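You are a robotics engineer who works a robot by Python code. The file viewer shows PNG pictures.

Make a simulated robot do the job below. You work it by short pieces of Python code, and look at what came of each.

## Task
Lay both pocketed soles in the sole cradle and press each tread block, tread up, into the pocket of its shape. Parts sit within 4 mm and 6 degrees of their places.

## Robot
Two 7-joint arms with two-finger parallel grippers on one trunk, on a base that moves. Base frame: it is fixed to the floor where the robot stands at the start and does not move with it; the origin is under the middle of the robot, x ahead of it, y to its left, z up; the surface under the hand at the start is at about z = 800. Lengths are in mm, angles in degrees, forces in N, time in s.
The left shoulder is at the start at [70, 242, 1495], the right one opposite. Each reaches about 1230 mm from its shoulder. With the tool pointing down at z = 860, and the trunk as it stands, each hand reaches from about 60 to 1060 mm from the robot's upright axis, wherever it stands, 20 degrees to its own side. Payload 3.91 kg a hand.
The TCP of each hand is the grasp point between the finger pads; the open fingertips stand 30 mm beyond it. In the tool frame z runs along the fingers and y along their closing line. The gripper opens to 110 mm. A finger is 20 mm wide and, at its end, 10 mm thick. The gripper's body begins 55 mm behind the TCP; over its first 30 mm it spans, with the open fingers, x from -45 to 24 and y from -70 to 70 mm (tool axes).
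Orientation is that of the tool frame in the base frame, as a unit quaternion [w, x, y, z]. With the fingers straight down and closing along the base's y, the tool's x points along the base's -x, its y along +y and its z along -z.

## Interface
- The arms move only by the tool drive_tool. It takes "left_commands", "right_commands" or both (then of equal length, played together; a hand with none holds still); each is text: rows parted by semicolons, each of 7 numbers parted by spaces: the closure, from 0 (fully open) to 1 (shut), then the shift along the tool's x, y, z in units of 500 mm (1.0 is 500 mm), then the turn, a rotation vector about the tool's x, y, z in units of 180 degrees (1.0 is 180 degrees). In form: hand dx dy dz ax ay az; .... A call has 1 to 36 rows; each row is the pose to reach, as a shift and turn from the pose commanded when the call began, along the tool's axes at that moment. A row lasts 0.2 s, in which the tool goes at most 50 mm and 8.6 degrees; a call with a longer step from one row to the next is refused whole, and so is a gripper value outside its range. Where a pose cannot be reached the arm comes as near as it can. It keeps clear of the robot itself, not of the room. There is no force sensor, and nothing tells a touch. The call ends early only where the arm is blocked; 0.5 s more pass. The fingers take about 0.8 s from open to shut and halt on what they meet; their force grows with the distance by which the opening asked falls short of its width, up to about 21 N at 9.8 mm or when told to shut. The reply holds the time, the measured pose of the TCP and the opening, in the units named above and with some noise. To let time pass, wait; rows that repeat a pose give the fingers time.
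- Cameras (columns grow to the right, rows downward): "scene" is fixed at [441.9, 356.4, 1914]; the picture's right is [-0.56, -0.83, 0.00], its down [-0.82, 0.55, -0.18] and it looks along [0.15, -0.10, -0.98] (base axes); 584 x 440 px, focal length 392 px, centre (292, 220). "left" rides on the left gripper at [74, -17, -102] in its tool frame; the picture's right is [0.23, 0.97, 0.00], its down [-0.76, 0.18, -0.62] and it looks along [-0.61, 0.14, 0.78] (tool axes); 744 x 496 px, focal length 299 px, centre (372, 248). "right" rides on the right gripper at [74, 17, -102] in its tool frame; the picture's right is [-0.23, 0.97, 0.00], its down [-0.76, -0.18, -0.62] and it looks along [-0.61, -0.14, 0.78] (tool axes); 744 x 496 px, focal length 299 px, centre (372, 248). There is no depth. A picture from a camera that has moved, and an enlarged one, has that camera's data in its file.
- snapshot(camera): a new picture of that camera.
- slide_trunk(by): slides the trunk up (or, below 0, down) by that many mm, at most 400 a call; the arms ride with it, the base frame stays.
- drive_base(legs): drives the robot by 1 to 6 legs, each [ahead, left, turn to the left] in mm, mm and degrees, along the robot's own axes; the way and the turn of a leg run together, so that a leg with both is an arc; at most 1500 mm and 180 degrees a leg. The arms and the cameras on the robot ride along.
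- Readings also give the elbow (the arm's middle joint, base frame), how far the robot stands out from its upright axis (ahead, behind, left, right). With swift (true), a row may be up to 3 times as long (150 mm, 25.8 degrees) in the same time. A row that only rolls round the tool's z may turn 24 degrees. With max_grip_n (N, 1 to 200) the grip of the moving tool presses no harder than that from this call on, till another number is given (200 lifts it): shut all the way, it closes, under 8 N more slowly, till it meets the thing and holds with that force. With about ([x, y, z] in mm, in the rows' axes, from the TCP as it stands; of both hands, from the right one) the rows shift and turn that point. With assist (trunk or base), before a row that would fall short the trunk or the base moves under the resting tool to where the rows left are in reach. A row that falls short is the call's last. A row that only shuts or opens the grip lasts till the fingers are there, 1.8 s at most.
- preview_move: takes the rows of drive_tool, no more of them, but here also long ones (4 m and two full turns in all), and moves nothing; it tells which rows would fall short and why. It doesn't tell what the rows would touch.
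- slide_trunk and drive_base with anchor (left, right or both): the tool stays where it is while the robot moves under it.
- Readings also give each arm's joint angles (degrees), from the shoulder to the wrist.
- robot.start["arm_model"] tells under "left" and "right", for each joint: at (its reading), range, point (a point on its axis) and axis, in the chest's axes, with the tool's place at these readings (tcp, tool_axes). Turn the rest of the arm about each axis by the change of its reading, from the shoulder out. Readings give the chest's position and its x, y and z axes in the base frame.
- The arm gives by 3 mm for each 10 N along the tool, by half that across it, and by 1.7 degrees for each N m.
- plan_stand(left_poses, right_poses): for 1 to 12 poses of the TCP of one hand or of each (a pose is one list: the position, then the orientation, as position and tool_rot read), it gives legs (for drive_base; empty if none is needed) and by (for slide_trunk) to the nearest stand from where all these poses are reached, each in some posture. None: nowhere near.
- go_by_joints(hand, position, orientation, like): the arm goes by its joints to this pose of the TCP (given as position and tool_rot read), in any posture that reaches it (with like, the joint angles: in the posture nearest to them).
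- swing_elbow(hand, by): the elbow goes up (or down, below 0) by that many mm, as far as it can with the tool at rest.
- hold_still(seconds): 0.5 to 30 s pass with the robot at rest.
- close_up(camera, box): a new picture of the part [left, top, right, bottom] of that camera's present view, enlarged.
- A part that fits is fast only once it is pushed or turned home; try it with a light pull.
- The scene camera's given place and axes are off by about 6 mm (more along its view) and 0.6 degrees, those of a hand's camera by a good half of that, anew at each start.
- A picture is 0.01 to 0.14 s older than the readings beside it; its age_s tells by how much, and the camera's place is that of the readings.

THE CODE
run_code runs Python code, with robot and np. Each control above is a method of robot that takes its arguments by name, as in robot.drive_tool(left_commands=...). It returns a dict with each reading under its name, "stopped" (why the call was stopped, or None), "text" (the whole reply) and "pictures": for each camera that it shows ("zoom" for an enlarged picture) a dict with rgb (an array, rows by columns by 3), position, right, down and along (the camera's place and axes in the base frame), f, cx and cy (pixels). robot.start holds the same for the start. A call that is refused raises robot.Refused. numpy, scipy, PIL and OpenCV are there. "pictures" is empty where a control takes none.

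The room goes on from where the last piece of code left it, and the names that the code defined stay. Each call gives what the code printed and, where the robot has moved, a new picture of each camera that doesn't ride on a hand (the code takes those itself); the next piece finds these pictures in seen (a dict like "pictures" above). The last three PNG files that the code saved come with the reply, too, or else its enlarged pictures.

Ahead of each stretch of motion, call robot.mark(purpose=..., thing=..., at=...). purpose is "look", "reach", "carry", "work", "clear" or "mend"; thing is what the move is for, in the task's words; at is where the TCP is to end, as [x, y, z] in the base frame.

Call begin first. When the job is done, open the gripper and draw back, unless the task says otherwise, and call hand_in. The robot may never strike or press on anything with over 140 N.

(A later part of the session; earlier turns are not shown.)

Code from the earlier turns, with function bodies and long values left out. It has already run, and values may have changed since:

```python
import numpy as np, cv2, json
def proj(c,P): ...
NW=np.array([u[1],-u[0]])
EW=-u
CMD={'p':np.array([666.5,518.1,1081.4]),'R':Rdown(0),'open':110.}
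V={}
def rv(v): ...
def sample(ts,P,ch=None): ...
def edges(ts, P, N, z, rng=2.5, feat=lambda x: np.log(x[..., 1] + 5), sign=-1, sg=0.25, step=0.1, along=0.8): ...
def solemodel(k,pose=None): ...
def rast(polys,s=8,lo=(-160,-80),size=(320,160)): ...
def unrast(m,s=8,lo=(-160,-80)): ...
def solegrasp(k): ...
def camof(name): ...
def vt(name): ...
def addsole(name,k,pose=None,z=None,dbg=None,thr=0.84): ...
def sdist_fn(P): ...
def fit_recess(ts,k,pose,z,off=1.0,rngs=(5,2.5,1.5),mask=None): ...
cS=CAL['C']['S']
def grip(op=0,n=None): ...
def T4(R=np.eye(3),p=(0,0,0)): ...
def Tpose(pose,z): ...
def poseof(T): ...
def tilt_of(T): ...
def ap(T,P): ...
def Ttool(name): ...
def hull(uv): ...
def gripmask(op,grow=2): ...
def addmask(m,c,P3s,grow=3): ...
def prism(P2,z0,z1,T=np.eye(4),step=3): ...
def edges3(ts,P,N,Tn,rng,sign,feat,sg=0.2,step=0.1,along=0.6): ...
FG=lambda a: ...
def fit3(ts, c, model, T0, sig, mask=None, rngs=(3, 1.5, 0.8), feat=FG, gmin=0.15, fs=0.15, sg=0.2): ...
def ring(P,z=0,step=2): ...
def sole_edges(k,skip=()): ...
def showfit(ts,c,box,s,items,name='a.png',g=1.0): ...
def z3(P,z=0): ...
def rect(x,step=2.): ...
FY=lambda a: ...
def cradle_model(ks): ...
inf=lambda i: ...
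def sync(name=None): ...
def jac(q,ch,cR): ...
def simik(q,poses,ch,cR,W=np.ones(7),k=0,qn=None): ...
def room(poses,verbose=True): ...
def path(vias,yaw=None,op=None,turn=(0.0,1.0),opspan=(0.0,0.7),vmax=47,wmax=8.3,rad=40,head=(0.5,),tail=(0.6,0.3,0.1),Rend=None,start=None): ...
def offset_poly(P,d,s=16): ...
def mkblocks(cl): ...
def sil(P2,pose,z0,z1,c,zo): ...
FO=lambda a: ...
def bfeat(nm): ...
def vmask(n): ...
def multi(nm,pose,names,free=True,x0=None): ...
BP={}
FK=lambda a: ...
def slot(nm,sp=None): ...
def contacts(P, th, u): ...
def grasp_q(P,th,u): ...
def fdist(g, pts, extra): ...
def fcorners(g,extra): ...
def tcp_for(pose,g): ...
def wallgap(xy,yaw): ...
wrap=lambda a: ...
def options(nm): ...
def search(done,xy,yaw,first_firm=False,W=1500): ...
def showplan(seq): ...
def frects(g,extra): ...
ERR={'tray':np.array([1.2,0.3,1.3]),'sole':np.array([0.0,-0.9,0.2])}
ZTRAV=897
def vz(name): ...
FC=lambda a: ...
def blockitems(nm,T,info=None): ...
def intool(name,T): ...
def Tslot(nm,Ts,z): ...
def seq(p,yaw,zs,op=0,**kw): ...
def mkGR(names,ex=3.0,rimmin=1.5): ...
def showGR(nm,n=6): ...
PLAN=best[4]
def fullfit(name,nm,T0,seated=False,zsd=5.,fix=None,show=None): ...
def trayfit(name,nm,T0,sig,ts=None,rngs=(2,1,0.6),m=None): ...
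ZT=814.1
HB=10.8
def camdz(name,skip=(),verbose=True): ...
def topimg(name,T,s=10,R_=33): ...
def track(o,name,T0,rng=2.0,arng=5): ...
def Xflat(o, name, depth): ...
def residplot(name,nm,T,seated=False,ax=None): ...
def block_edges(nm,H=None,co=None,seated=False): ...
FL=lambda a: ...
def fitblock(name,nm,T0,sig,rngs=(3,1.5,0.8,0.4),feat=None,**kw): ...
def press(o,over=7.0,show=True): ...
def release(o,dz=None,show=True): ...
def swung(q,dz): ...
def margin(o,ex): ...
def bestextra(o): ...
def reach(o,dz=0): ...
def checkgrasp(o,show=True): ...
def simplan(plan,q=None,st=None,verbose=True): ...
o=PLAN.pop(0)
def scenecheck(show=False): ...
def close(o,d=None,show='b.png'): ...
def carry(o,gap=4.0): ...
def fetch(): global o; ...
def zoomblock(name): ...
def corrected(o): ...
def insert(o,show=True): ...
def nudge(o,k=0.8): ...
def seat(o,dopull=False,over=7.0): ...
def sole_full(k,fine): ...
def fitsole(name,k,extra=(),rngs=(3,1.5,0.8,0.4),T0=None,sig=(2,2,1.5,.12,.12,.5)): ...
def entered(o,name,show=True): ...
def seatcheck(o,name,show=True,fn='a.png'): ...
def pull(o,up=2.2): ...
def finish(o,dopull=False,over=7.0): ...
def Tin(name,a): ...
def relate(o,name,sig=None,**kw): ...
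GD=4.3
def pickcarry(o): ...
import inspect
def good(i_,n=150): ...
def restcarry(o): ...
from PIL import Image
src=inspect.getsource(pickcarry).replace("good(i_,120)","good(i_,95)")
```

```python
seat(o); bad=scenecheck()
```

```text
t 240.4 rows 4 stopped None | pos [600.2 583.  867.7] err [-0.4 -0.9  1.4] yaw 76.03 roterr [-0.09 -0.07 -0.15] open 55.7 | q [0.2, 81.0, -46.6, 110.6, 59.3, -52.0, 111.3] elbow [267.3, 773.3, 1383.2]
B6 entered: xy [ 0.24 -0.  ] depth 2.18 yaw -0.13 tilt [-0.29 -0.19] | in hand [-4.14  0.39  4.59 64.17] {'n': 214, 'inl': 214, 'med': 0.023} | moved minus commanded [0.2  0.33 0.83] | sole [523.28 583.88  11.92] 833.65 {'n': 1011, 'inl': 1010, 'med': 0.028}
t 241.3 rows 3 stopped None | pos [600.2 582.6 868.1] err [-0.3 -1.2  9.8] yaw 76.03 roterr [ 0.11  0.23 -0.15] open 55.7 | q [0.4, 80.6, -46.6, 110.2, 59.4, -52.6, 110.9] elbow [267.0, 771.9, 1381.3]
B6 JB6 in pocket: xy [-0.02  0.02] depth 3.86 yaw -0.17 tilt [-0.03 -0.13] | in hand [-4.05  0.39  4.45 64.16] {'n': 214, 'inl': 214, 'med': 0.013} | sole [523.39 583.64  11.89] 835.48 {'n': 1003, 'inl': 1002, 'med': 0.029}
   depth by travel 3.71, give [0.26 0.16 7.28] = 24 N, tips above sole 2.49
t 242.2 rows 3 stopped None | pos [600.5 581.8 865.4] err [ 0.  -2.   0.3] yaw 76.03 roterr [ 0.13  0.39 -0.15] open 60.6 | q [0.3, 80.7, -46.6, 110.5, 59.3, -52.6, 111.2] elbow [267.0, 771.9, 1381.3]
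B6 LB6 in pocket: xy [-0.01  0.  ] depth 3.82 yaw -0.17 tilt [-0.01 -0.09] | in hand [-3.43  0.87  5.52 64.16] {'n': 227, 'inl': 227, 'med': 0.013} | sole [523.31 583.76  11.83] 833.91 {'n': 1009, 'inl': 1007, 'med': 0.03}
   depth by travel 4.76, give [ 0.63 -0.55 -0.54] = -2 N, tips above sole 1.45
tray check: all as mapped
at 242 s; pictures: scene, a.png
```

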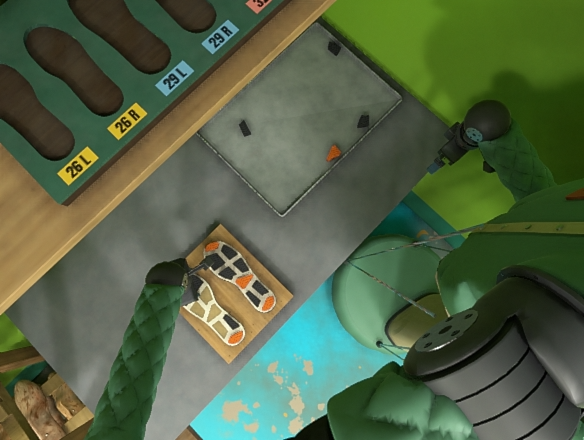

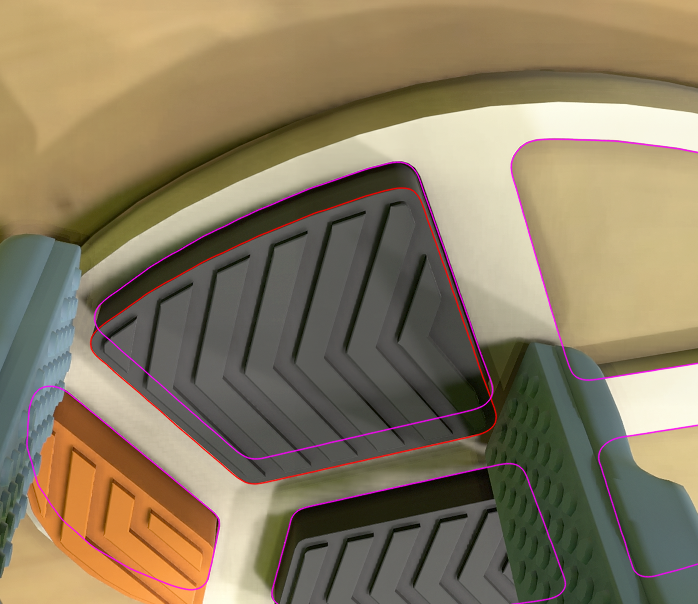

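```python
def depthin(name,nm,Ts):
    best=None
    for z0 in(-4,-3,-2):
        Tb,ib=fitblock(name,nm,Tslot(nm,Ts,HB+z0),[.2,.2,1.5,.3,.3,.8],rngs=(0.9,0.5,0.3),seated=True)
        if best is None or ib['inl']-300*ib['med']>best[1]['inl']-300*best[1]['med']: best=(Tb,ib)
    Tb,ib=best; rel=np.linalg.inv(Tslot(nm,Ts,0))@Tb
    print(nm,'in',name,'xy',rel[:2,3].round(2),'depth %.2f yaw %.2f'%(HB-rel[2,3],poseof(rel)[2]),tilt_of(rel).round(2),inf(ib)); return Tb,ib
for nm in ('B7','B8'):
    try: depthin('LB6',nm,o['Ts'])
    except Exception as ex: print(nm,ex)
fetch()
```

```text
B7 in LB6 xy [0. 0.] depth 3.76 yaw -0.25 [ 0.04 -0.  ] {'n': 91, 'inl': 91, 'med': 0.009}
B8 in LB6 xy [-0.01 -0.01] depth 3.75 yaw -0.19 [-0.1  0. ] {'n': 156, 'inl': 156, 'med': 0.013}
B2 finger room 6.0 mm (opening +6.0 a side)
shelf gap 132 wall gap 60 limit gaps [66.0, 56.0, 92.0, 31.0, 103.0, 27.0, 61.0] end elbow [ 509.  512. 1113.]
t 245.9 rows 17 stopped None | pos [908.9 216.7 839.1] err [-0.1 -0.4  0.1] yaw 59.90 roterr [-0.06  0.1  -0.14] open 60.6 | q [33.7, 33.9, -56.1, 86.5, 46.3, -83.1, 101.0] elbow [516.4, 520.7, 1119.5]
   cam GB2 [('B2', [-0.3, -0.1])] -> dz -0.04 +- 0.57 res 0.01
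B2 seen [-0.29 -0.12 -0.14] {'n': 353, 'inl': 353, 'med': 0.03} | off ahead -1.68 left -0.64 depth 4.83 th -0.1 | world [-0.29 -1.77  0.53]
t 247.1 rows 2 stopped None | pos [910.6 215.6 841.5] err [ 1.8 -0.5  2.2] yaw 59.90 roterr [-0.06  0.1  -0.14] open 48.2 | q [33.7, 33.9, -56.1, 86.5, 46.2, -83.3, 101.1] elbow [519.4, 516.8, 1118.8]
   cam HB2 [] -> dz 0.00 +- 0.60 res 0.00
B2 held: opening 48.2 (W 49.6) [   2.44    1.96    3.37 -115.12] (depth 4.51/2.64) turned 0.0 tilt [ 0.09 -0.08] {'n': 317, 'inl': 317, 'med': 0.016}
shelf gap 124 wall gap 60 limit gaps [83.0, 53.0, 65.0, 21.0, 109.0, 29.0, 71.0] end elbow [ 244.  781. 1485.]
t 252.7 rows 27 stopped None | pos [452.4 585.5 876.4] err [-0.5 -1.6  2. ] yaw -103.23 roterr [ 0.23 -0.11  0.07] open 48.2 | q [15.5, 92.1, -79.5, 120.3, 45.4, -37.7, -51.7] elbow [248.2, 784.3, 1482.7]
B2 PB2 offset -0.36 0.18 gap 4.06 yaw -0.09 tilt [0.03 0.41] | in hand [   2.42    1.97    3.44 -115.04] {'n': 317, 'inl': 317, 'med': 0.021} | sole [523.48 583.45  11.96] 835.04 {'n': 903, 'inl': 903, 'med': 0.024}
at 253 s; pictures: scene, b.png, a.png
```

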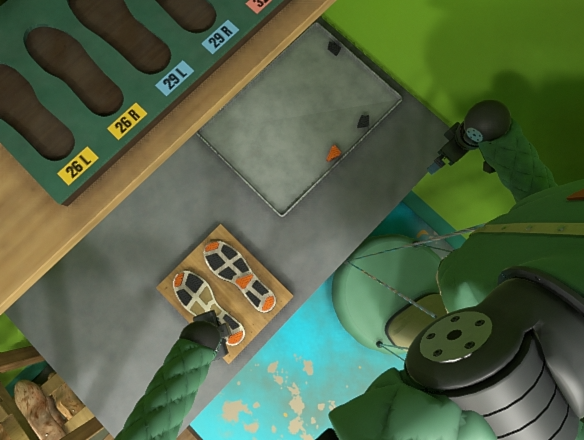

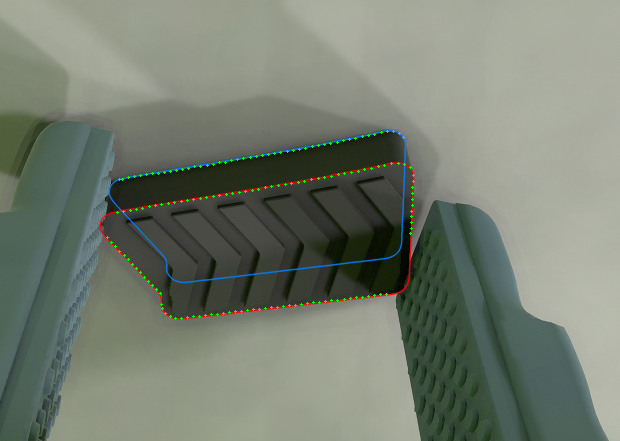

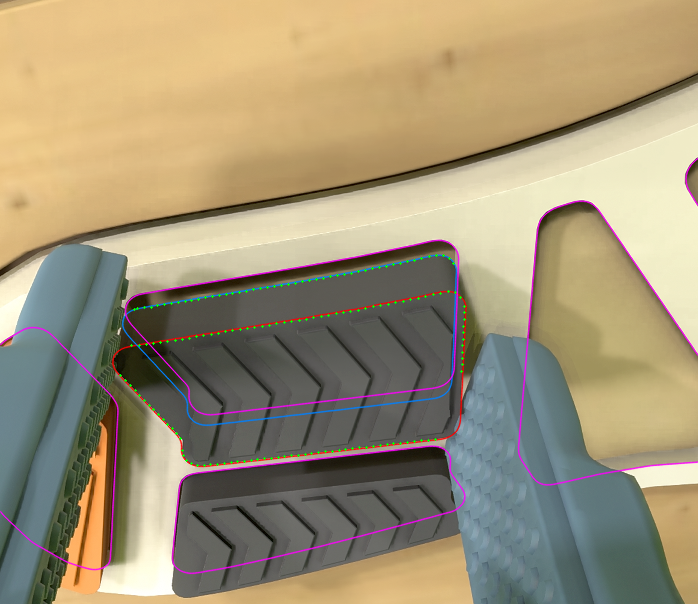

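```python
seat(o); bad=scenecheck()
```

```text
t 253.8 rows 4 stopped None | pos [453.5 584.3 867.9] err [ 0.4 -2.7  0.6] yaw -103.24 roterr [ 0.16 -0.02 -0.02] open 48.2 | q [15.3, 91.4, -79.5, 119.6, 45.1, -37.6, -51.6] elbow [252.5, 782.2, 1477.3]
B2 entered: xy [ 0.55 -0.26] depth 3.15 yaw -0.11 tilt [0.04 0.62] | in hand [   2.44    1.98    3.44 -115.03] {'n': 222, 'inl': 222, 'med': 0.012} | moved minus commanded [ 0.8  -0.18 -0.15] | sole [523.57 582.87  11.98] 833.79 {'n': 935, 'inl': 935, 'med': 0.023}
t 254.6 rows 3 stopped None | pos [452.6 585.1 867.7] err [-0.2 -2.   8.4] yaw -103.23 roterr [ 0.23 -0.11 -0.02] open 48.2 | q [15.2, 91.2, -79.5, 119.3, 45.1, -37.5, -51.6] elbow [251.7, 785.3, 1471.3]
B2 JB2 in pocket: xy [-0.06 -0.31] depth 4.20 yaw -0.06 tilt [-0.    0.49] | in hand [   2.43    1.97    3.44 -115.06] {'n': 222, 'inl': 222, 'med': 0.024} | sole [523.48 583.42  11.9 ] 834.76 {'n': 956, 'inl': 956, 'med': 0.023}
   depth by travel 4.20, give [ 0.55 -0.4   6.8 ] = 23 N, tips above sole 3.16
t 255.7 rows 3 stopped None | pos [453.  584.5 865. ] err [ 0.2 -2.6 -0.6] yaw -103.24 roterr [ 0.16 -0.02 -0.02] open 53.5 | q [15.2, 91.1, -79.5, 119.4, 44.9, -37.6, -51.4] elbow [253.0, 784.9, 1471.4]
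B2 LB2 in pocket: xy [-0.05 -0.28] depth 4.15 yaw 0.01 tilt [-0.06  0.48] | in hand [   1.62    1.75    5.08 -115.14] {'n': 255, 'inl': 255, 'med': 0.027} | sole [523.51 583.85  12.  ] 833.68 {'n': 970, 'inl': 970, 'med': 0.024}
   depth by travel 5.79, give [ 0.62 -1.19 -1.09] = -4 N, tips above sole 1.58
tray check: all as mapped
at 256 s; pictures: scene, a.png
```

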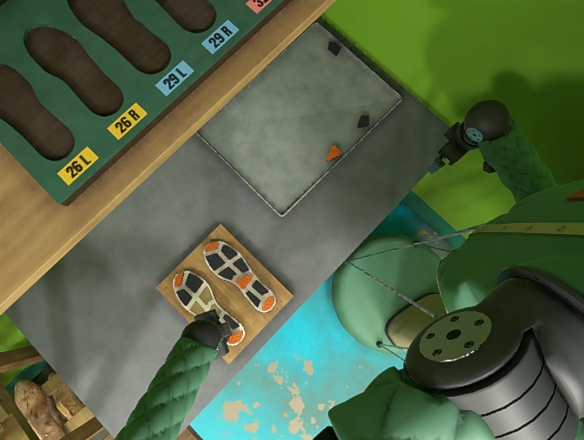

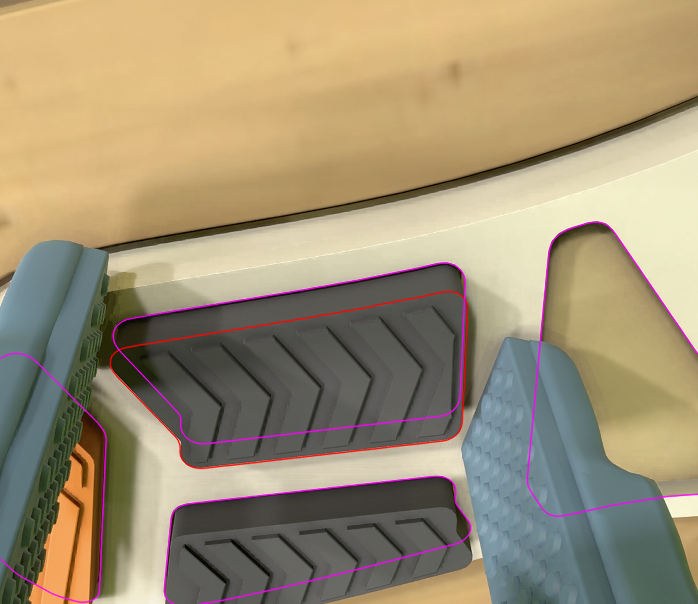

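```python
for p_ in PLAN: print({k:(np.round(v,2) if isinstance(v,(float,np.ndarray)) else v) for k,v in p_.items()})
print(BP['B5'],NW,EW)
Image.new('RGB',(8,8)).save('a.png')
```

```text
{'nm': 'B5', 'g': {'th': np.float64(69.0), 'u': np.float64(-10.0), 'W': np.float64(49.06457587991631), 'yc': np.float64(0.8294771685568492), 'need': np.float64(0.0), 'stab': np.float64(1.7082394460474326), 'xc': np.float64(-3.4120819148194172), 'y1': np.float64(25.361765108515005), 'y2': np.float64(-23.702810771401307), 'span': (np.float64(1.9438966429406603), np.float64(2.192493164094014)), 'rim': np.float64(8.683160455528625), 'sb': frozenset({'B4', 'B3'}), 'tb': frozenset(), 'edge': np.float64(3.4120819148194172), 'cost': np.float64(4.539837794235529)}, 'pk': array([ 978.37, -145.95]), 'pl': array([528.06, 597.76]), 'y1': np.float64(-95.13), 'y2': np.float64(80.8), 'wg': np.float64(13.96), 'c': np.float64(9.88)}
{'nm': 'B4', 'g': {'th': np.float64(46.0), 'u': np.float64(-8.0), 'W': np.float64(50.67732131047539), 'yc': np.float64(-0.7500727372968843), 'need': np.float64(0.0), 'stab': np.float64(1.830944658144825), 'xc': np.float64(-1.4132036033157533), 'y1': np.float64(24.588587917940814), 'y2': np.float64(-26.088733392534582), 'span': (np.float64(1.9453506744052889), np.float64(1.9547471989184464)), 'rim': np.float64(27.099983567295563), 'sb': frozenset({'B3'}), 'tb': frozenset(), 'edge': np.float64(3.413203603315753), 'cost': np.float64(4.276246363726791)}, 'pk': array([735.8 , -89.13]), 'pl': array([546.03, 562.35]), 'y1': np.float64(13.26), 'y2': np.float64(-122.2), 'wg': np.float64(115.01), 'c': np.float64(8.15)}
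{'nm': 'B3', 'g': {'th': np.float64(2.0), 'u': np.float64(-6.0), 'W': np.float64(47.4886149694416), 'yc': np.float64(5.144084663357239), 'need': np.float64(0.0), 'stab': np.float64(7.981000404768901), 'xc': np.float64(-3.455842355529293), 'y1': np.float64(28.88839214807804), 'y2': np.float64(-18.600222821363563), 'span': (np.float64(3.4645992759966626), np.float64(15.22443686649452)), 'rim': np.float64(6.917455317221543), 'sb': frozenset(), 'tb': frozenset(), 'edge': np.float64(7.455842355529294), 'cost': np.float64(0.25866167154583847)}, 'pk': array([689.57,  45.13]), 'pl': array([492.5 , 579.69]), 'y1': np.float64(-172.73), 'y2': np.float64(-166.2), 'wg': np.float64(254.57), 'c': np.float64(2.68)}
[ 976.76100251 -155.95125027 -164.17409314] [0.97680343 0.21413793] [ 0.21413793 -0.97680343]
at 256 s; pictures: a.png
```

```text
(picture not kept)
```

```python
print([k for k in V.keys()])
print(V['GB8'].keys())
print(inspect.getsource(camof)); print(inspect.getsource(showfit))
import cv2
def projpts(cam,P):
    P=np.asarray(P,float); return None
print(type(camof('GB8')), camof('GB8').keys() if isinstance(camof('GB8'),dict) else camof('GB8'))
Image.new('RGB',(8,8)).save('a.png')
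```

```text
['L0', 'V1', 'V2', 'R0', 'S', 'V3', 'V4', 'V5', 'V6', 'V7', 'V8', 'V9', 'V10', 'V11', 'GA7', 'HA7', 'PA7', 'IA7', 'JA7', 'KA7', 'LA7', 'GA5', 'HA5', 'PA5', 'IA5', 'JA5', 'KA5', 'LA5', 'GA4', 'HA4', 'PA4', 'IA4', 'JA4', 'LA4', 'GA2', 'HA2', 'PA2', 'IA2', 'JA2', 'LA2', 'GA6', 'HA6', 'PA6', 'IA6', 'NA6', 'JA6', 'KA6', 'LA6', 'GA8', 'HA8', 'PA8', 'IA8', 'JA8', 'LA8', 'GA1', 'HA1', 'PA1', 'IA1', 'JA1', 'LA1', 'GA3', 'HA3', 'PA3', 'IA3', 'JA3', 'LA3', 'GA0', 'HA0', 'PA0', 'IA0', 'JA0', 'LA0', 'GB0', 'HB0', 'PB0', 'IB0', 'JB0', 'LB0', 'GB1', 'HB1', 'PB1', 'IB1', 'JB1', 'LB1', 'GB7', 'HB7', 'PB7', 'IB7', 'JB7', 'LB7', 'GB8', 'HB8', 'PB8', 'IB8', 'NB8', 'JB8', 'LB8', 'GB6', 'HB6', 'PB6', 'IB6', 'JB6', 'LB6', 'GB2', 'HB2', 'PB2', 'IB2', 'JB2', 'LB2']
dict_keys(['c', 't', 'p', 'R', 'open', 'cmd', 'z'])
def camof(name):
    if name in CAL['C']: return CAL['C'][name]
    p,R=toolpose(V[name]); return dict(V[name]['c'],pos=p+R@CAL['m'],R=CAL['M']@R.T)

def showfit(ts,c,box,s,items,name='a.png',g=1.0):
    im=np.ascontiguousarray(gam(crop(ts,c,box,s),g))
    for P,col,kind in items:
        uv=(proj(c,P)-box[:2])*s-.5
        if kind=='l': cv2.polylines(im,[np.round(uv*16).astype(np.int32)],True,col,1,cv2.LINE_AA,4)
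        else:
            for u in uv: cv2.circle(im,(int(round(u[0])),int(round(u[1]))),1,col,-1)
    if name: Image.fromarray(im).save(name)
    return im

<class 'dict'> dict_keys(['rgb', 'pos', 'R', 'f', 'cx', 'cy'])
at 256 s; pictures: a.png
```

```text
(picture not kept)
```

```python
def de(d,e,z): return np.r_[d*NW+e*EW,z]
def drawlines(name,lines,fn,s=1.6):
    c=camof(name); im=cv2.resize(np.ascontiguousarray(c['rgb']),None,fx=s,fy=s,interpolation=cv2.INTER_CUBIC)
    for a,b,col in lines:
        P=a+(b-a)*np.linspace(0,1,200)[:,None]; z=(P-c['pos'])@c['R'][2]; P=P[z>15]
        if len(P)<2: continue
        uv=proj(c,P)*s
        for u in uv[::2]:
            if 0<=u[0]<im.shape[1] and 0<=u[1]<im.shape[0]: cv2.circle(im,(int(u[0]),int(u[1])),1,col,-1)
    Image.fromarray(im).save(fn)
L=[(de(500,430,800),de(1076,430,800),(255,0,0)),(de(1076,430,800),de(1076,-300,800),(255,0,255)),(de(1076,430,800),de(1076,430,1100),(0,0,255))]
for k in ('GB8','GB7','V11','GA8','GA1','GA0','GA3','GA2','GA6','GA4','GA5','GA7'): print(k,V[k]['p'].round(0),round(np.degrees(np.arctan2(-V[k]['R'][1,0],-V[k]['R'][0,0]))))
drawlines('GB8',L,'a.png'); drawlines('GB7',L,'b.png')
```

```text
GB8 [ 954. -101.  839.] -151
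GB7 [727.  -9. 841.] 65
V11 [520. 457. 859.] 8
GA8 [983. 172. 841.] 16
GA1 [1015.  -94.  841.] -141
GA0 [762. 221. 839.] -129
GA3 [703. 165. 840.] -44
GA2 [704. 116. 839.] -99
GA6 [ 896. -150.  850.] 28
GA4 [945. 108. 839.] -4
GA5 [ 761. -183.  839.] -62
GA7 [962. 278. 839.] 23
at 256 s; pictures: a.png, b.png
```

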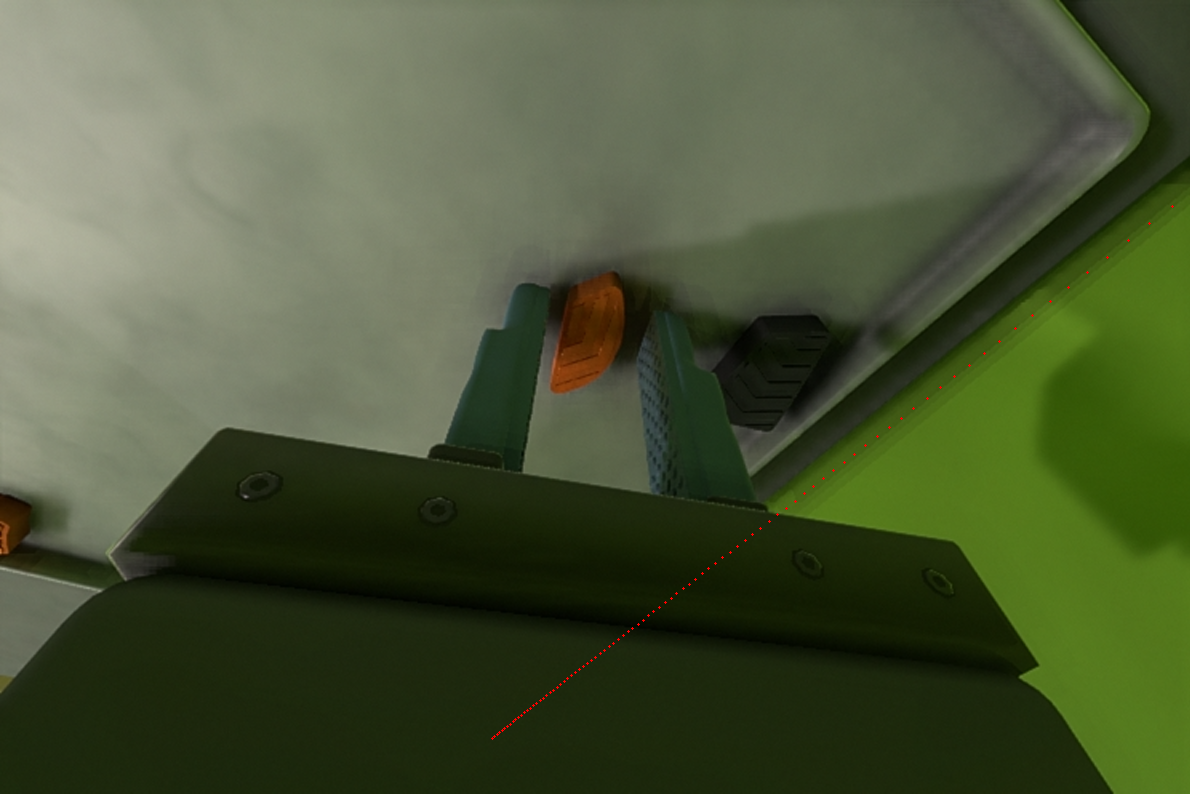

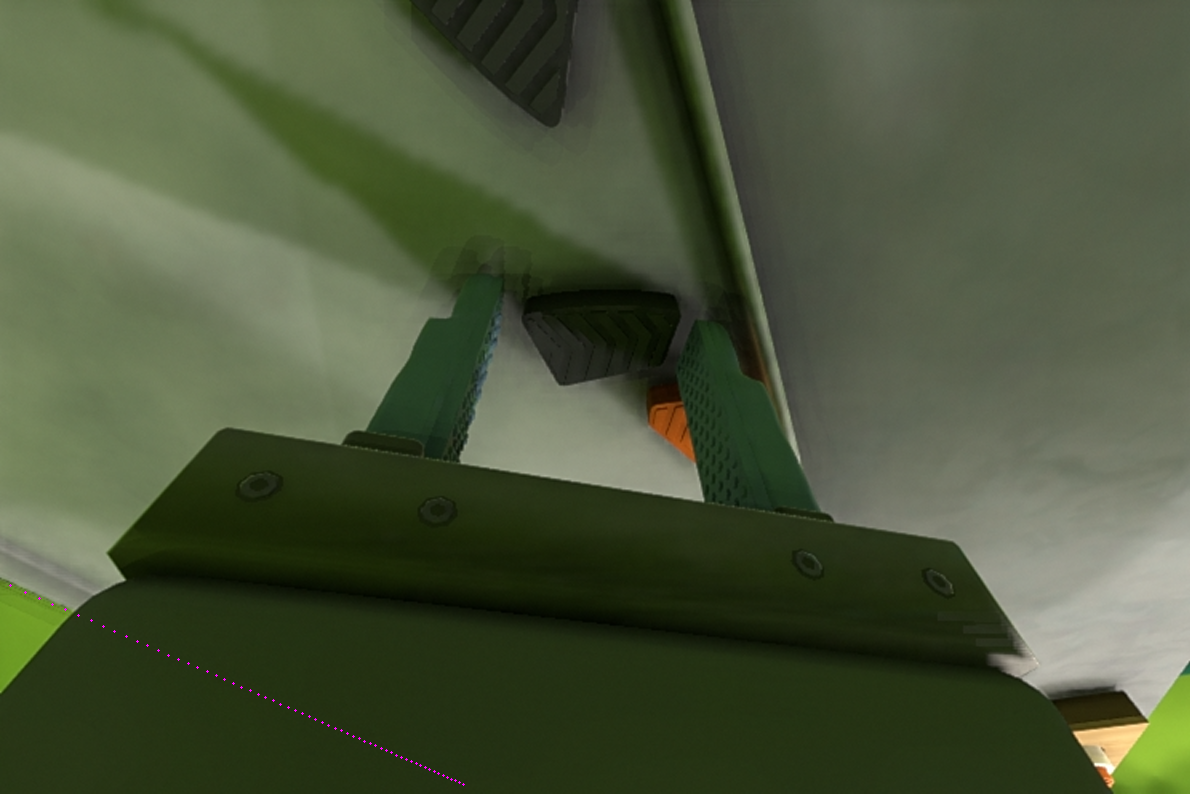

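```python
def backz(c,uv,z):
    uv=np.atleast_2d(uv).astype(float); r=np.c_[(uv[:,0]-c['cx'])/c['f'],(uv[:,1]-c['cy'])/c['f'],np.ones(len(uv))]@c['R']
    t=(z-c['pos'][2])/r[:,2]; return c['pos']+r*t[:,None]
for name in ('GB8','HB8','GA1','GA6','GA5'):
    c=camof(name); im=c['rgb'].astype(float); g=(im[...,1]-im[...,2])/(im[...,1]+im[...,2]+8)
    out=[]
    for d in np.arange(640,1060,30):
        E=np.arange(395,450,0.5); P=np.array([de(d,e,800) for e in E]); z=(P-c['pos'])@c['R'][2]
        if z.min()<20: continue
        uv=proj(c,P)
        if uv[:,0].min()<2 or uv[:,0].max()>741 or uv[:,1].min()<2 or uv[:,1].max()>493: continue
        v=cv2.remap(g.astype(np.float32),(uv[:,0]-.5).astype(np.float32)[None],(uv[:,1]-.5).astype(np.float32)[None],cv2.INTER_LINEAR)[0]
        dv=v[4:]-v[:-4]; i=dv.argmax(); out.append((int(d),float(E[i+2]),round(float(dv[i]),2)))
    print(name,out)
sc=robot.close_up(camera='scene',box=[330,60,520,260])['pictures']['zoom']
Image.fromarray(sc['rgb']).save('a.png')
drawlines('GA6',L,'b.png')
```

```text
GB8 [(640, 420.5, 0.04), (670, 446.5, 0.03), (700, 406.5, 0.04), (730, 409.5, 0.08), (760, 435.5, 0.09), (790, 398.0, 0.06), (820, 432.5, 0.05), (850, 398.0, 0.12), (880, 418.0, 0.32), (910, 418.5, 0.35), (940, 418.5, 0.42), (970, 419.0, 0.45), (1000, 403.5, 0.58)]
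HB8 [(640, 419.0, 0.03), (670, 421.0, 0.03), (700, 448.5, 0.02), (730, 425.0, 0.1), (760, 418.5, 0.08), (790, 442.5, 0.05), (820, 448.0, 0.05), (850, 398.5, 0.09), (880, 418.0, 0.31), (910, 418.5, 0.38), (940, 418.5, 0.43), (970, 419.0, 0.49), (1000, 419.0, 0.51)]
GA1 [(640, 444.0, 0.03), (670, 440.5, 0.02), (700, 414.0, 0.03), (730, 446.0, 0.03), (760, 408.5, 0.04), (790, 412.0, 0.09), (820, 444.0, 0.07), (850, 435.0, 0.03), (880, 398.5, 0.03), (910, 432.0, 0.04), (940, 413.0, 0.15), (970, 430.5, 0.11), (1000, 418.0, 0.37), (1030, 418.5, 0.46)]
GA6 [(820, 418.5, 0.41), (850, 419.0, 0.4), (880, 418.0, 0.39), (910, 419.0, 0.36), (940, 419.5, 0.38), (970, 427.0, 0.1), (1000, 426.0, 0.13), (1030, 423.5, 0.02)]
GA5 [(640, 417.0, 0.41), (670, 417.0, 0.25), (700, 396.5, 0.17), (730, 397.5, 0.41), (760, 398.0, 0.39), (790, 405.5, 0.05), (820, 444.5, 0.09), (850, 448.0, 0.11), (880, 428.0, 0.06), (910, 434.0, 0.02), (940, 400.5, 0.03), (970, 435.5, 0.02), (1000, 399.5, 0.09), (1030, 402.5, 0.13)]
at 256 s; pictures: a.png, b.png
```

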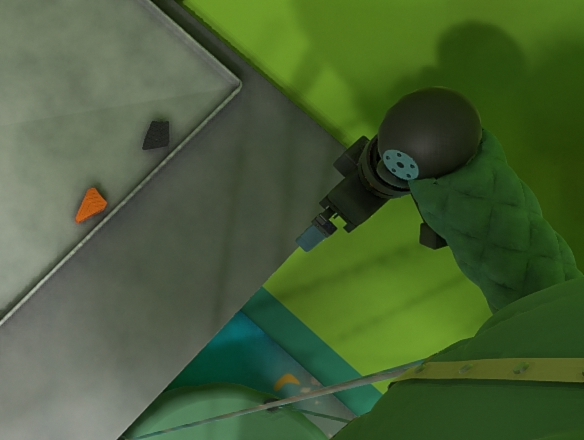

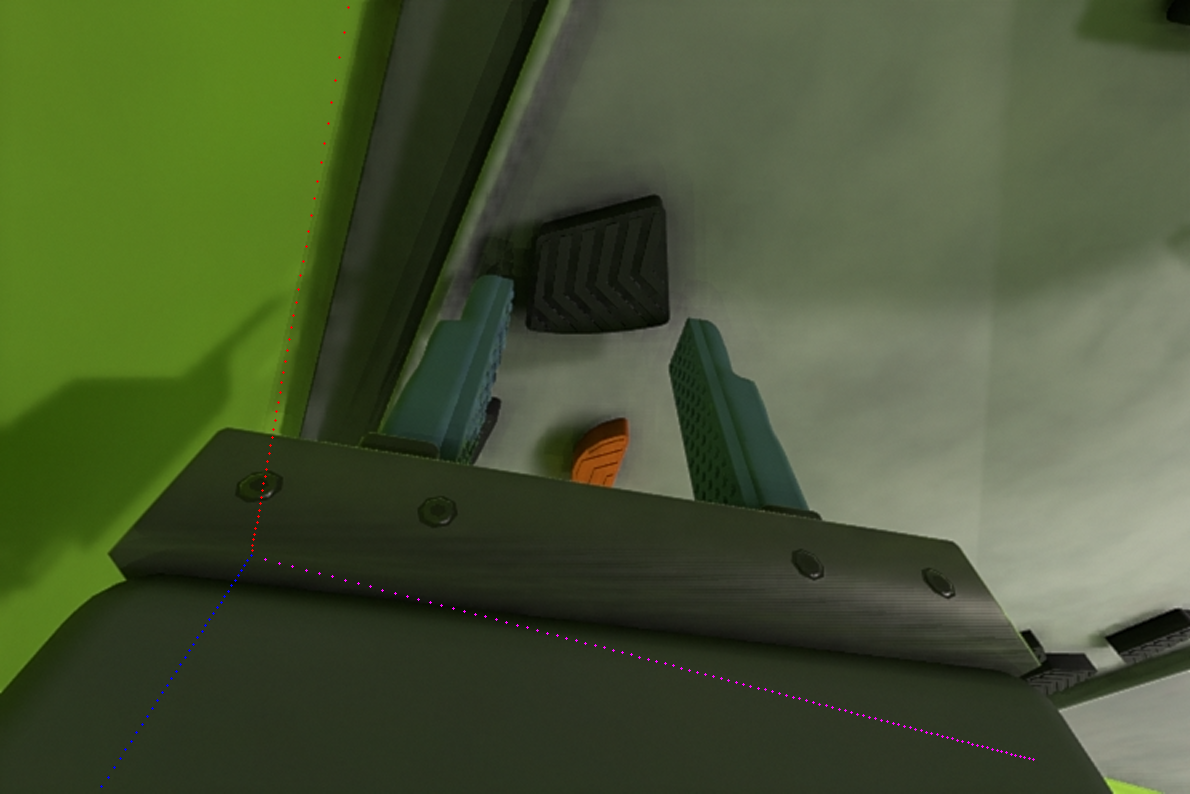

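```python
cz=dict(pos=cS['pos'],R=cS['R'],f=sc['f'],cx=sc['cx'],cy=sc['cy'])
for nm_,uv in (('floor junction',[(238,312),(300,368),(352,415)]),('skirt top',[(263,288),(320,341),(385,400)])):
    for z in (0,80,100,120): P=backz(cz,uv,z); print(nm_,z,(P[:,:2]@EW).round(1),(P[:,:2]@NW).round(0))
P=backz(cz,[(190,12),(270,82),(340,146)],800); print('table edge',(P[:,:2]@EW).round(1))
im=np.ascontiguousarray(sc['rgb'].copy())
for e,z,col in ((418.5,800,(255,255,0)),(430,0,(255,0,0)),(418.5,0,(255,255,255)),(440,0,(255,0,255))):
    P=np.array([de(d,e,z) for d in np.arange(300,1000,8)]); 
    for u in proj(cz,P):
        if 0<=u[0]<584 and 0<=u[1]<440: cv2.circle(im,(int(u[0]),int(u[1])),0,col,-1)
Image.fromarray(cv2.resize(im,None,fx=2,fy=2,interpolation=cv2.INTER_CUBIC)).save('a.png')
O=sorted(options('B5'),key=lambda x:x['c'])
for x in O[:25]: print(round(x['y1'],1),round(x['y2'],1),'wg %.1f c %.2f'%(x['wg'],x['c']),{k:(round(float(v),2) if not isinstance(v,(frozenset,tuple)) else (set(v) if isinstance(v,frozenset) else np.round(v,1).tolist())) for k,v in x['g'].items() if k in('th','u','W','need','stab','rim','sb','tb','span')})
```

```text
floor junction 0 [420.8 420.3 419.9] [410. 224.  72.]
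floor junction 80 [392.6 392.2 391.8] [414. 236.  90.]
floor junction 100 [385.6 385.2 384.8] [415. 239.  94.]
floor junction 120 [378.6 378.1 377.7] [416. 242.  99.]
skirt top 0 [502.8 498.8 496.9] [406. 232.  40.]
skirt top 80 [471.2 467.4 465.6] [410. 243.  59.]
skirt top 100 [463.3 459.6 457.8] [411. 246.  64.]
skirt top 120 [455.5 451.7 449.9] [412. 249.  69.]
table edge [420.1 417.9 412.9]
-95.2 80.9 wg 13.8 c 9.94 {'th': 69.0, 'u': -10.0, 'W': 49.06, 'need': 0.0, 'stab': 1.71, 'span': [1.9, 2.2], 'rim': 8.68, 'sb': {'B4', 'B3'}, 'tb': set()}
-95.2 80.9 wg 10.9 c 10.16 {'th': 69.0, 'u': -7.0, 'W': 49.06, 'need': 0.0, 'stab': 1.71, 'span': [1.9, 2.2], 'rim': 5.81, 'sb': {'B7', 'B4', 'B3'}, 'tb': set()}
-94.2 81.9 wg 10.0 c 10.58 {'th': 70.0, 'u': -5.0, 'W': 49.07, 'need': 0.0, 'stab': 1.58, 'span': [1.9, 2.2], 'rim': 4.51, 'sb': {'B7', 'B3'}, 'tb': set()}
at 256 s; pictures: a.png
```

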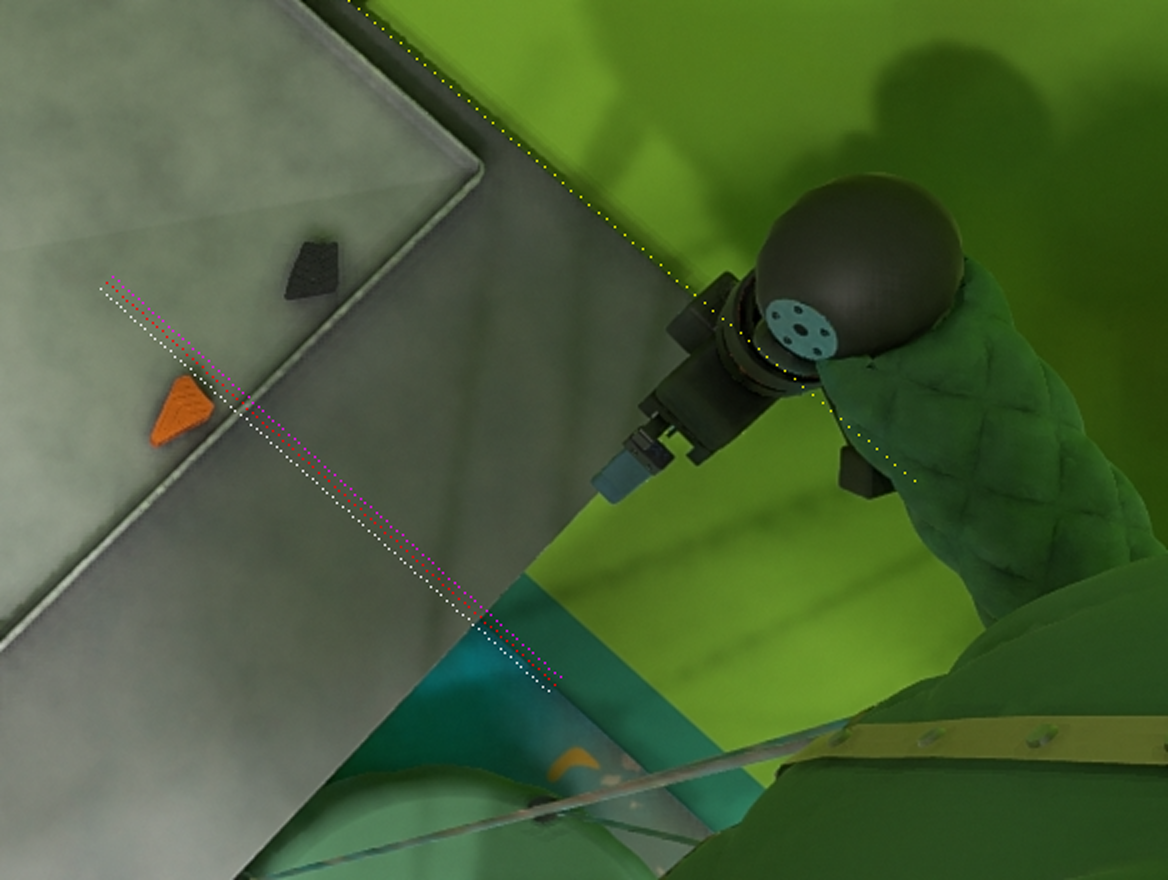

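```python
o5=PLAN[0]; g=o5['g']; nm='B5'
extra,mg=bestextra(o5); pk=tcp_for(BP[nm],g); y1=o5['y1']+wrap(BP[nm][2]+g['th']-o5['y1']+90)%180-90
tgt=np.r_[pk,ZT-GD+30]; c=CMD['p'].copy(); t=tgt-ERR['tray']
L_=np.linalg.norm(t[:2]-c[:2])+2*ZTRAV-c[2]-t[2]
kw=dict(yaw=y1,op=g['W']+2*extra,turn=(25/L_,1-45/L_),opspan=(30/L_,0.6),rad=28,head=(0.3,0.6),tail=(0.7,0.45,0.25,0.15,0.1,0.05))
poses,_=path([[c[0],c[1],ZTRAV],[t[0],t[1],ZTRAV-8],t],**kw)
def emax(p,R):
    G=p+np.array([[x,y,-60] for x in(-45,24) for y in(-70,70)]+[[100,-40,-102],[100,5,-102]])@R.T
    return max((G[:,:2]@EW).max(),p[:2]@EW+60)
print(extra,mg,ERR,len(poses)); print([round(emax(p,R)) for p,R,_ in poses]); room(poses)
Image.new('RGB',(8,8)).save('a.png')
```

```text
6.0 6.0 {'tray': array([ 0.07148777, -1.28110828,  0.59735267]), 'sole': array([-0.17441866, -1.28277153,  1.67308925])} 26
[-406, -388, -345, -303, -260, -218, -175, -132, -90, -47, -5, 38, 80, 123, 166, 208, 251, 293, 336, 378, 407, 415, 415, 415, 415, 415]
shelf gap 151 wall gap 15 limit gaps [82.0, 24.0, 68.0, 19.0, 116.0, 28.0, 119.0] end elbow [ 649.  216. 1152.]
at 256 s; pictures: a.png
```

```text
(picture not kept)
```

```python
exec(inspect.getsource(carry).replace("wg>-3","wg>10"))
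fetch()
```

```text
B5 finger room 6.0 mm (opening +6.0 a side)
shelf gap 151 wall gap 15 limit gaps [82.0, 24.0, 68.0, 19.0, 116.0, 28.0, 119.0] end elbow [ 649.  216. 1152.]
t 262.0 rows 26 stopped None | pos [ 980.3 -146.6  840.7] err [ 1.9 -1.8  1.5] yaw -95.27 roterr [ 0.32 -0.18 -0.09] open 60.2 | q [49.7, 2.1, -73.7, 57.4, 48.3, -79.1, -41.8] elbow [661.7, 229.0, 1153.7]
   cam GB5 [('B5', [0.4, -0.3])] -> dz 0.06 +- 0.56 res 0.02
B5 seen [ 0.41 -0.26 -0.13] {'n': 363, 'inl': 363, 'med': 0.048} | off ahead -0.02 left -1.39 depth 3.60 th -0.0 | world [-1.38  0.16 -0.7 ]
t 263.1 rows 1 stopped None | pos [ 980.2 -146.9  841.1] err [ 1.8 -2.1  1.9] yaw -95.27 roterr [ 0.23 -0.25 -0.09] open 47.7 | q [49.7, 2.1, -73.7, 57.4, 48.2, -79.0, -41.8] elbow [662.5, 226.3, 1153.0]
   cam HB5 [] -> dz 0.00 +- 0.60 res 0.00
B5 held: opening 47.7 (W 49.1) [ 9.63 -0.75  3.47 69.44] (depth 3.60/3.11) turned -0.5 tilt [ 0.11 -0.04] {'n': 339, 'inl': 339, 'med': 0.031}
shelf gap 114 wall gap 15 limit gaps [14.0, 26.0, 74.0, 24.0, 106.0, 23.0, 46.0] end elbow [ 207.  771. 1417.]
t 269.9 rows 29 stopped None | pos [531.3 597.6 875.8] err [ 1.7 -1.7  1.5] yaw 81.40 roterr [ 0.06 -0.25  0.06] open 47.7 | q [-41.4, 83.8, -10.4, 115.2, 55.8, -47.3, 118.5] elbow [225.7, 780.9, 1422.4]
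B5 PB5 offset 0.74 -0.40 gap 3.54 yaw 0.23 tilt [-0.39  0.18] | in hand [ 9.6  -0.98  3.6  69.25] {'n': 339, 'inl': 339, 'med': 0.015} | sole [524.79 583.86  11.94] 834.97 {'n': 937, 'inl': 936, 'med': 0.036}
at 270 s; pictures: scene, b.png, a.png
```

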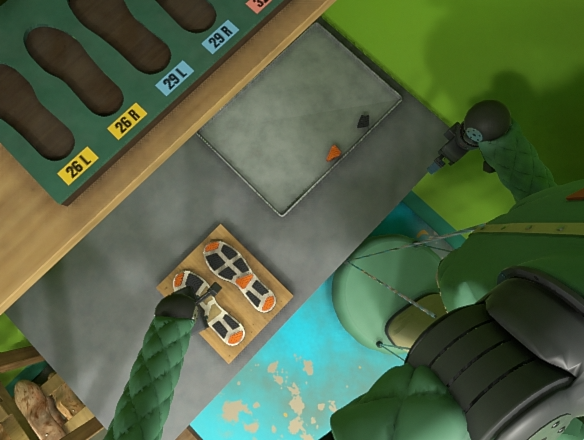

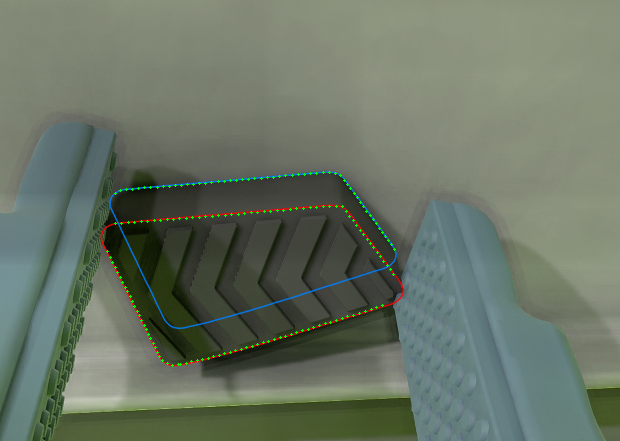

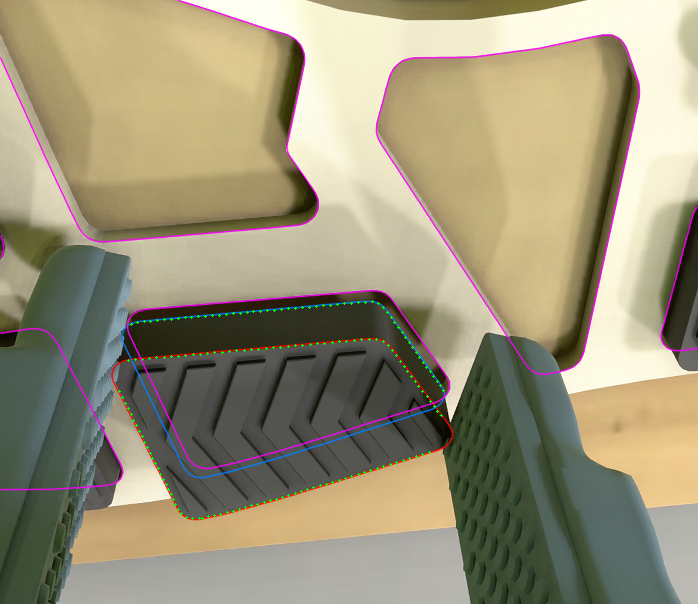

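```python
seat(o); bad=scenecheck()
```

```text
t 271.2 rows 4 stopped None | pos [529.5 597.6 868.7] err [ 0.3 -2.   0.9] yaw 80.92 roterr [-0.01 -0.16 -0.2 ] open 47.7 | q [-39.9, 82.2, -11.2, 114.5, 55.7, -48.3, 116.7] elbow [216.5, 778.7, 1411.5]
B5 entered: xy [ 0.18 -0.23] depth 3.29 yaw -0.14 tilt [-0.31  0.2 ] | in hand [ 9.59 -0.97  3.6  69.26] {'n': 230, 'inl': 230, 'med': 0.012} | moved minus commanded [-0.02 -0.03 -0.29] | sole [523.6  583.8   11.77] 834.7 {'n': 863, 'inl': 862, 'med': 0.035}
t 271.9 rows 3 stopped None | pos [530.1 597.7 867.4] err [ 1.1 -2.   7.6] yaw 81.08 roterr [ 0.32 -0.03 -0.04] open 47.7 | q [-39.2, 81.5, -11.5, 114.2, 55.7, -49.0, 116.2] elbow [215.9, 778.6, 1404.0]
B5 JB5 in pocket: xy [ 0.01 -0.01] depth 3.82 yaw -0.20 tilt [-0.01 -0.08] | in hand [ 9.66 -0.78  3.53 69.25] {'n': 231, 'inl': 231, 'med': 0.012} | sole [524.25 583.93  11.87] 834.18 {'n': 946, 'inl': 944, 'med': 0.034}
   depth by travel 3.77, give [ 0.14 -0.09  7.23] = 24 N, tips above sole 3.41
t 273.0 rows 3 stopped None | pos [530.1 598.1 867.4] err [ 1.1 -1.6  0.9] yaw 81.08 roterr [ 0.    0.   -0.04] open 52.6 | q [-39.7, 82.0, -11.3, 114.4, 55.9, -48.6, 116.4] elbow [212.5, 776.2, 1412.4]
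B5 LB5 in pocket: xy [0.02 0.01] depth 3.84 yaw -0.21 tilt [ 0.02 -0.16] | in hand [ 9.69 -1.41  3.61 69.29] {'n': 251, 'inl': 251, 'med': 0.01} | sole [524.78 583.66  11.86] 833.89 {'n': 945, 'inl': 943, 'med': 0.034}
   depth by travel 3.82, give [-0.42  0.16  0.45] = 2 N, tips above sole 3.37
tray check: all as mapped
at 273 s; pictures: scene, a.png
```

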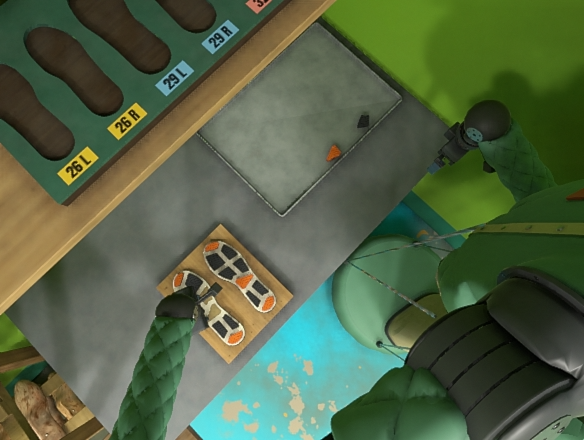

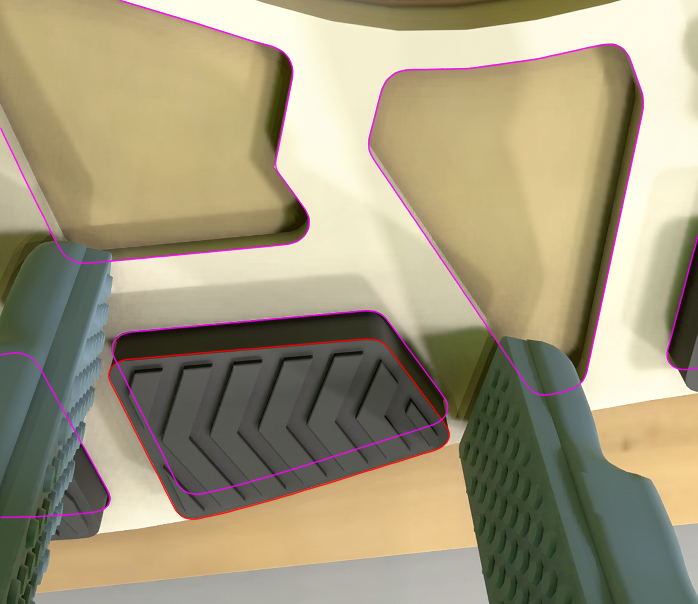

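```python
try: print(simplan(PLAN))
except Exception as ex: print('ERR',ex)
Image.new('RGB',(8,8)).save('a.png')
```

```text
B4 | elbow [475, 340, 1022] gap 13 (j6) shelf 250 | elbow [272, 780, 1428] gap 15 (j6) shelf 158
B3 | elbow [543, 511, 1143] gap 19 (j4) shelf 136 | elbow [253, 784, 1458] gap 17 (j4) shelf 125
(np.float64(13.29221003863745), np.float64(125.00373387782238), np.float64(456.79304036832815), [array([ 25.05863209,  13.73663752, -62.13394709,  95.42233172,  28.79148739, -95.39911468,  75.04409542]), array([ 26.7884926 ,  85.46877226, -81.21189346, 115.90661782,  54.63921046, -45.97065544, -77.48499564]), array([ 40.87244864,  33.52022726, -86.07752019, 107.69967076,  44.02030909, -80.74152121, -96.08285364]), array([  29.88508533,   89.28998062,  -89.75079053,  117.99711113,   50.76911408,  -40.91672884, -119.01342184])])
at 273 s; pictures: a.png
```

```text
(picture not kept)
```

```python
fetch()
```

```text
B4 finger room 6.0 mm (opening +6.0 a side)
shelf gap 154 wall gap 116 limit gaps [23.0, 37.0, 85.0, 20.0, 107.0, 14.0, 53.0] end elbow [ 472.  340. 1021.]
t 278.5 rows 22 stopped None | pos [736.5 -88.6 839.7] err [ 1.2 -0.8  0.8] yaw 13.67 roterr [ 0.03 -0.23  0.23] open 62.4 | q [24.7, 14.1, -61.9, 96.1, 27.8, -95.3, 75.2] elbow [478.3, 341.8, 1018.9]
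   cam GB4 [('B4', [0.7, 0.8]), ('B3', [0.7, 1.3])] -> dz 0.36 +- 0.29 res 0.03
B4 seen [ 0.52  0.78 -0.12] {'n': 371, 'inl': 368, 'med': 0.047} | off ahead -0.10 left 0.13 depth 4.83 th 0.2 | world [-0.13  0.1   0.53]
t 279.5 rows 1 stopped None | pos [736.2 -88.5 840. ] err [ 0.9 -0.7  1.1] yaw 13.55 roterr [ 0.35 -0.07  0.12] open 49.3 | q [24.7, 14.1, -61.8, 96.1, 27.9, -95.5, 75.2] elbow [479.8, 342.2, 1020.5]
   cam HB4 [('B3', [0.8, 0.8])] -> dz 0.25 +- 0.49 res 0.03
B4 held: opening 49.3 (W 50.7) [  -7.49   -0.74    4.81 -134.01] (depth 4.83/4.53) turned 0.3 tilt [-0.23 -0.04] {'n': 344, 'inl': 344, 'med': 0.057}
shelf gap 133 wall gap 116 limit gaps [91.0, 37.0, 67.0, 20.0, 107.0, 16.0, 93.0] end elbow [ 274.  773. 1433.]
t 285.1 rows 24 stopped None | pos [548.1 561.8 874. ] err [-0.1 -2.1  1. ] yaw -122.26 roterr [ 0.22 -0.4  -0.08] open 49.3 | q [24.7, 85.9, -78.7, 116.6, 53.7, -46.0, -76.9] elbow [279.0, 779.3, 1428.0]
B4 PB4 offset 0.25 -0.54 gap 3.99 yaw -0.34 tilt [-0.66  0.24] | in hand [  -7.77   -0.87    5.25 -133.89] {'n': 344, 'inl': 326, 'med': 0.015} | sole [524.13 584.07  11.85] 834.35 {'n': 641, 'inl': 641, 'med': 0.04}
at 285 s; pictures: scene, b.png, a.png
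```

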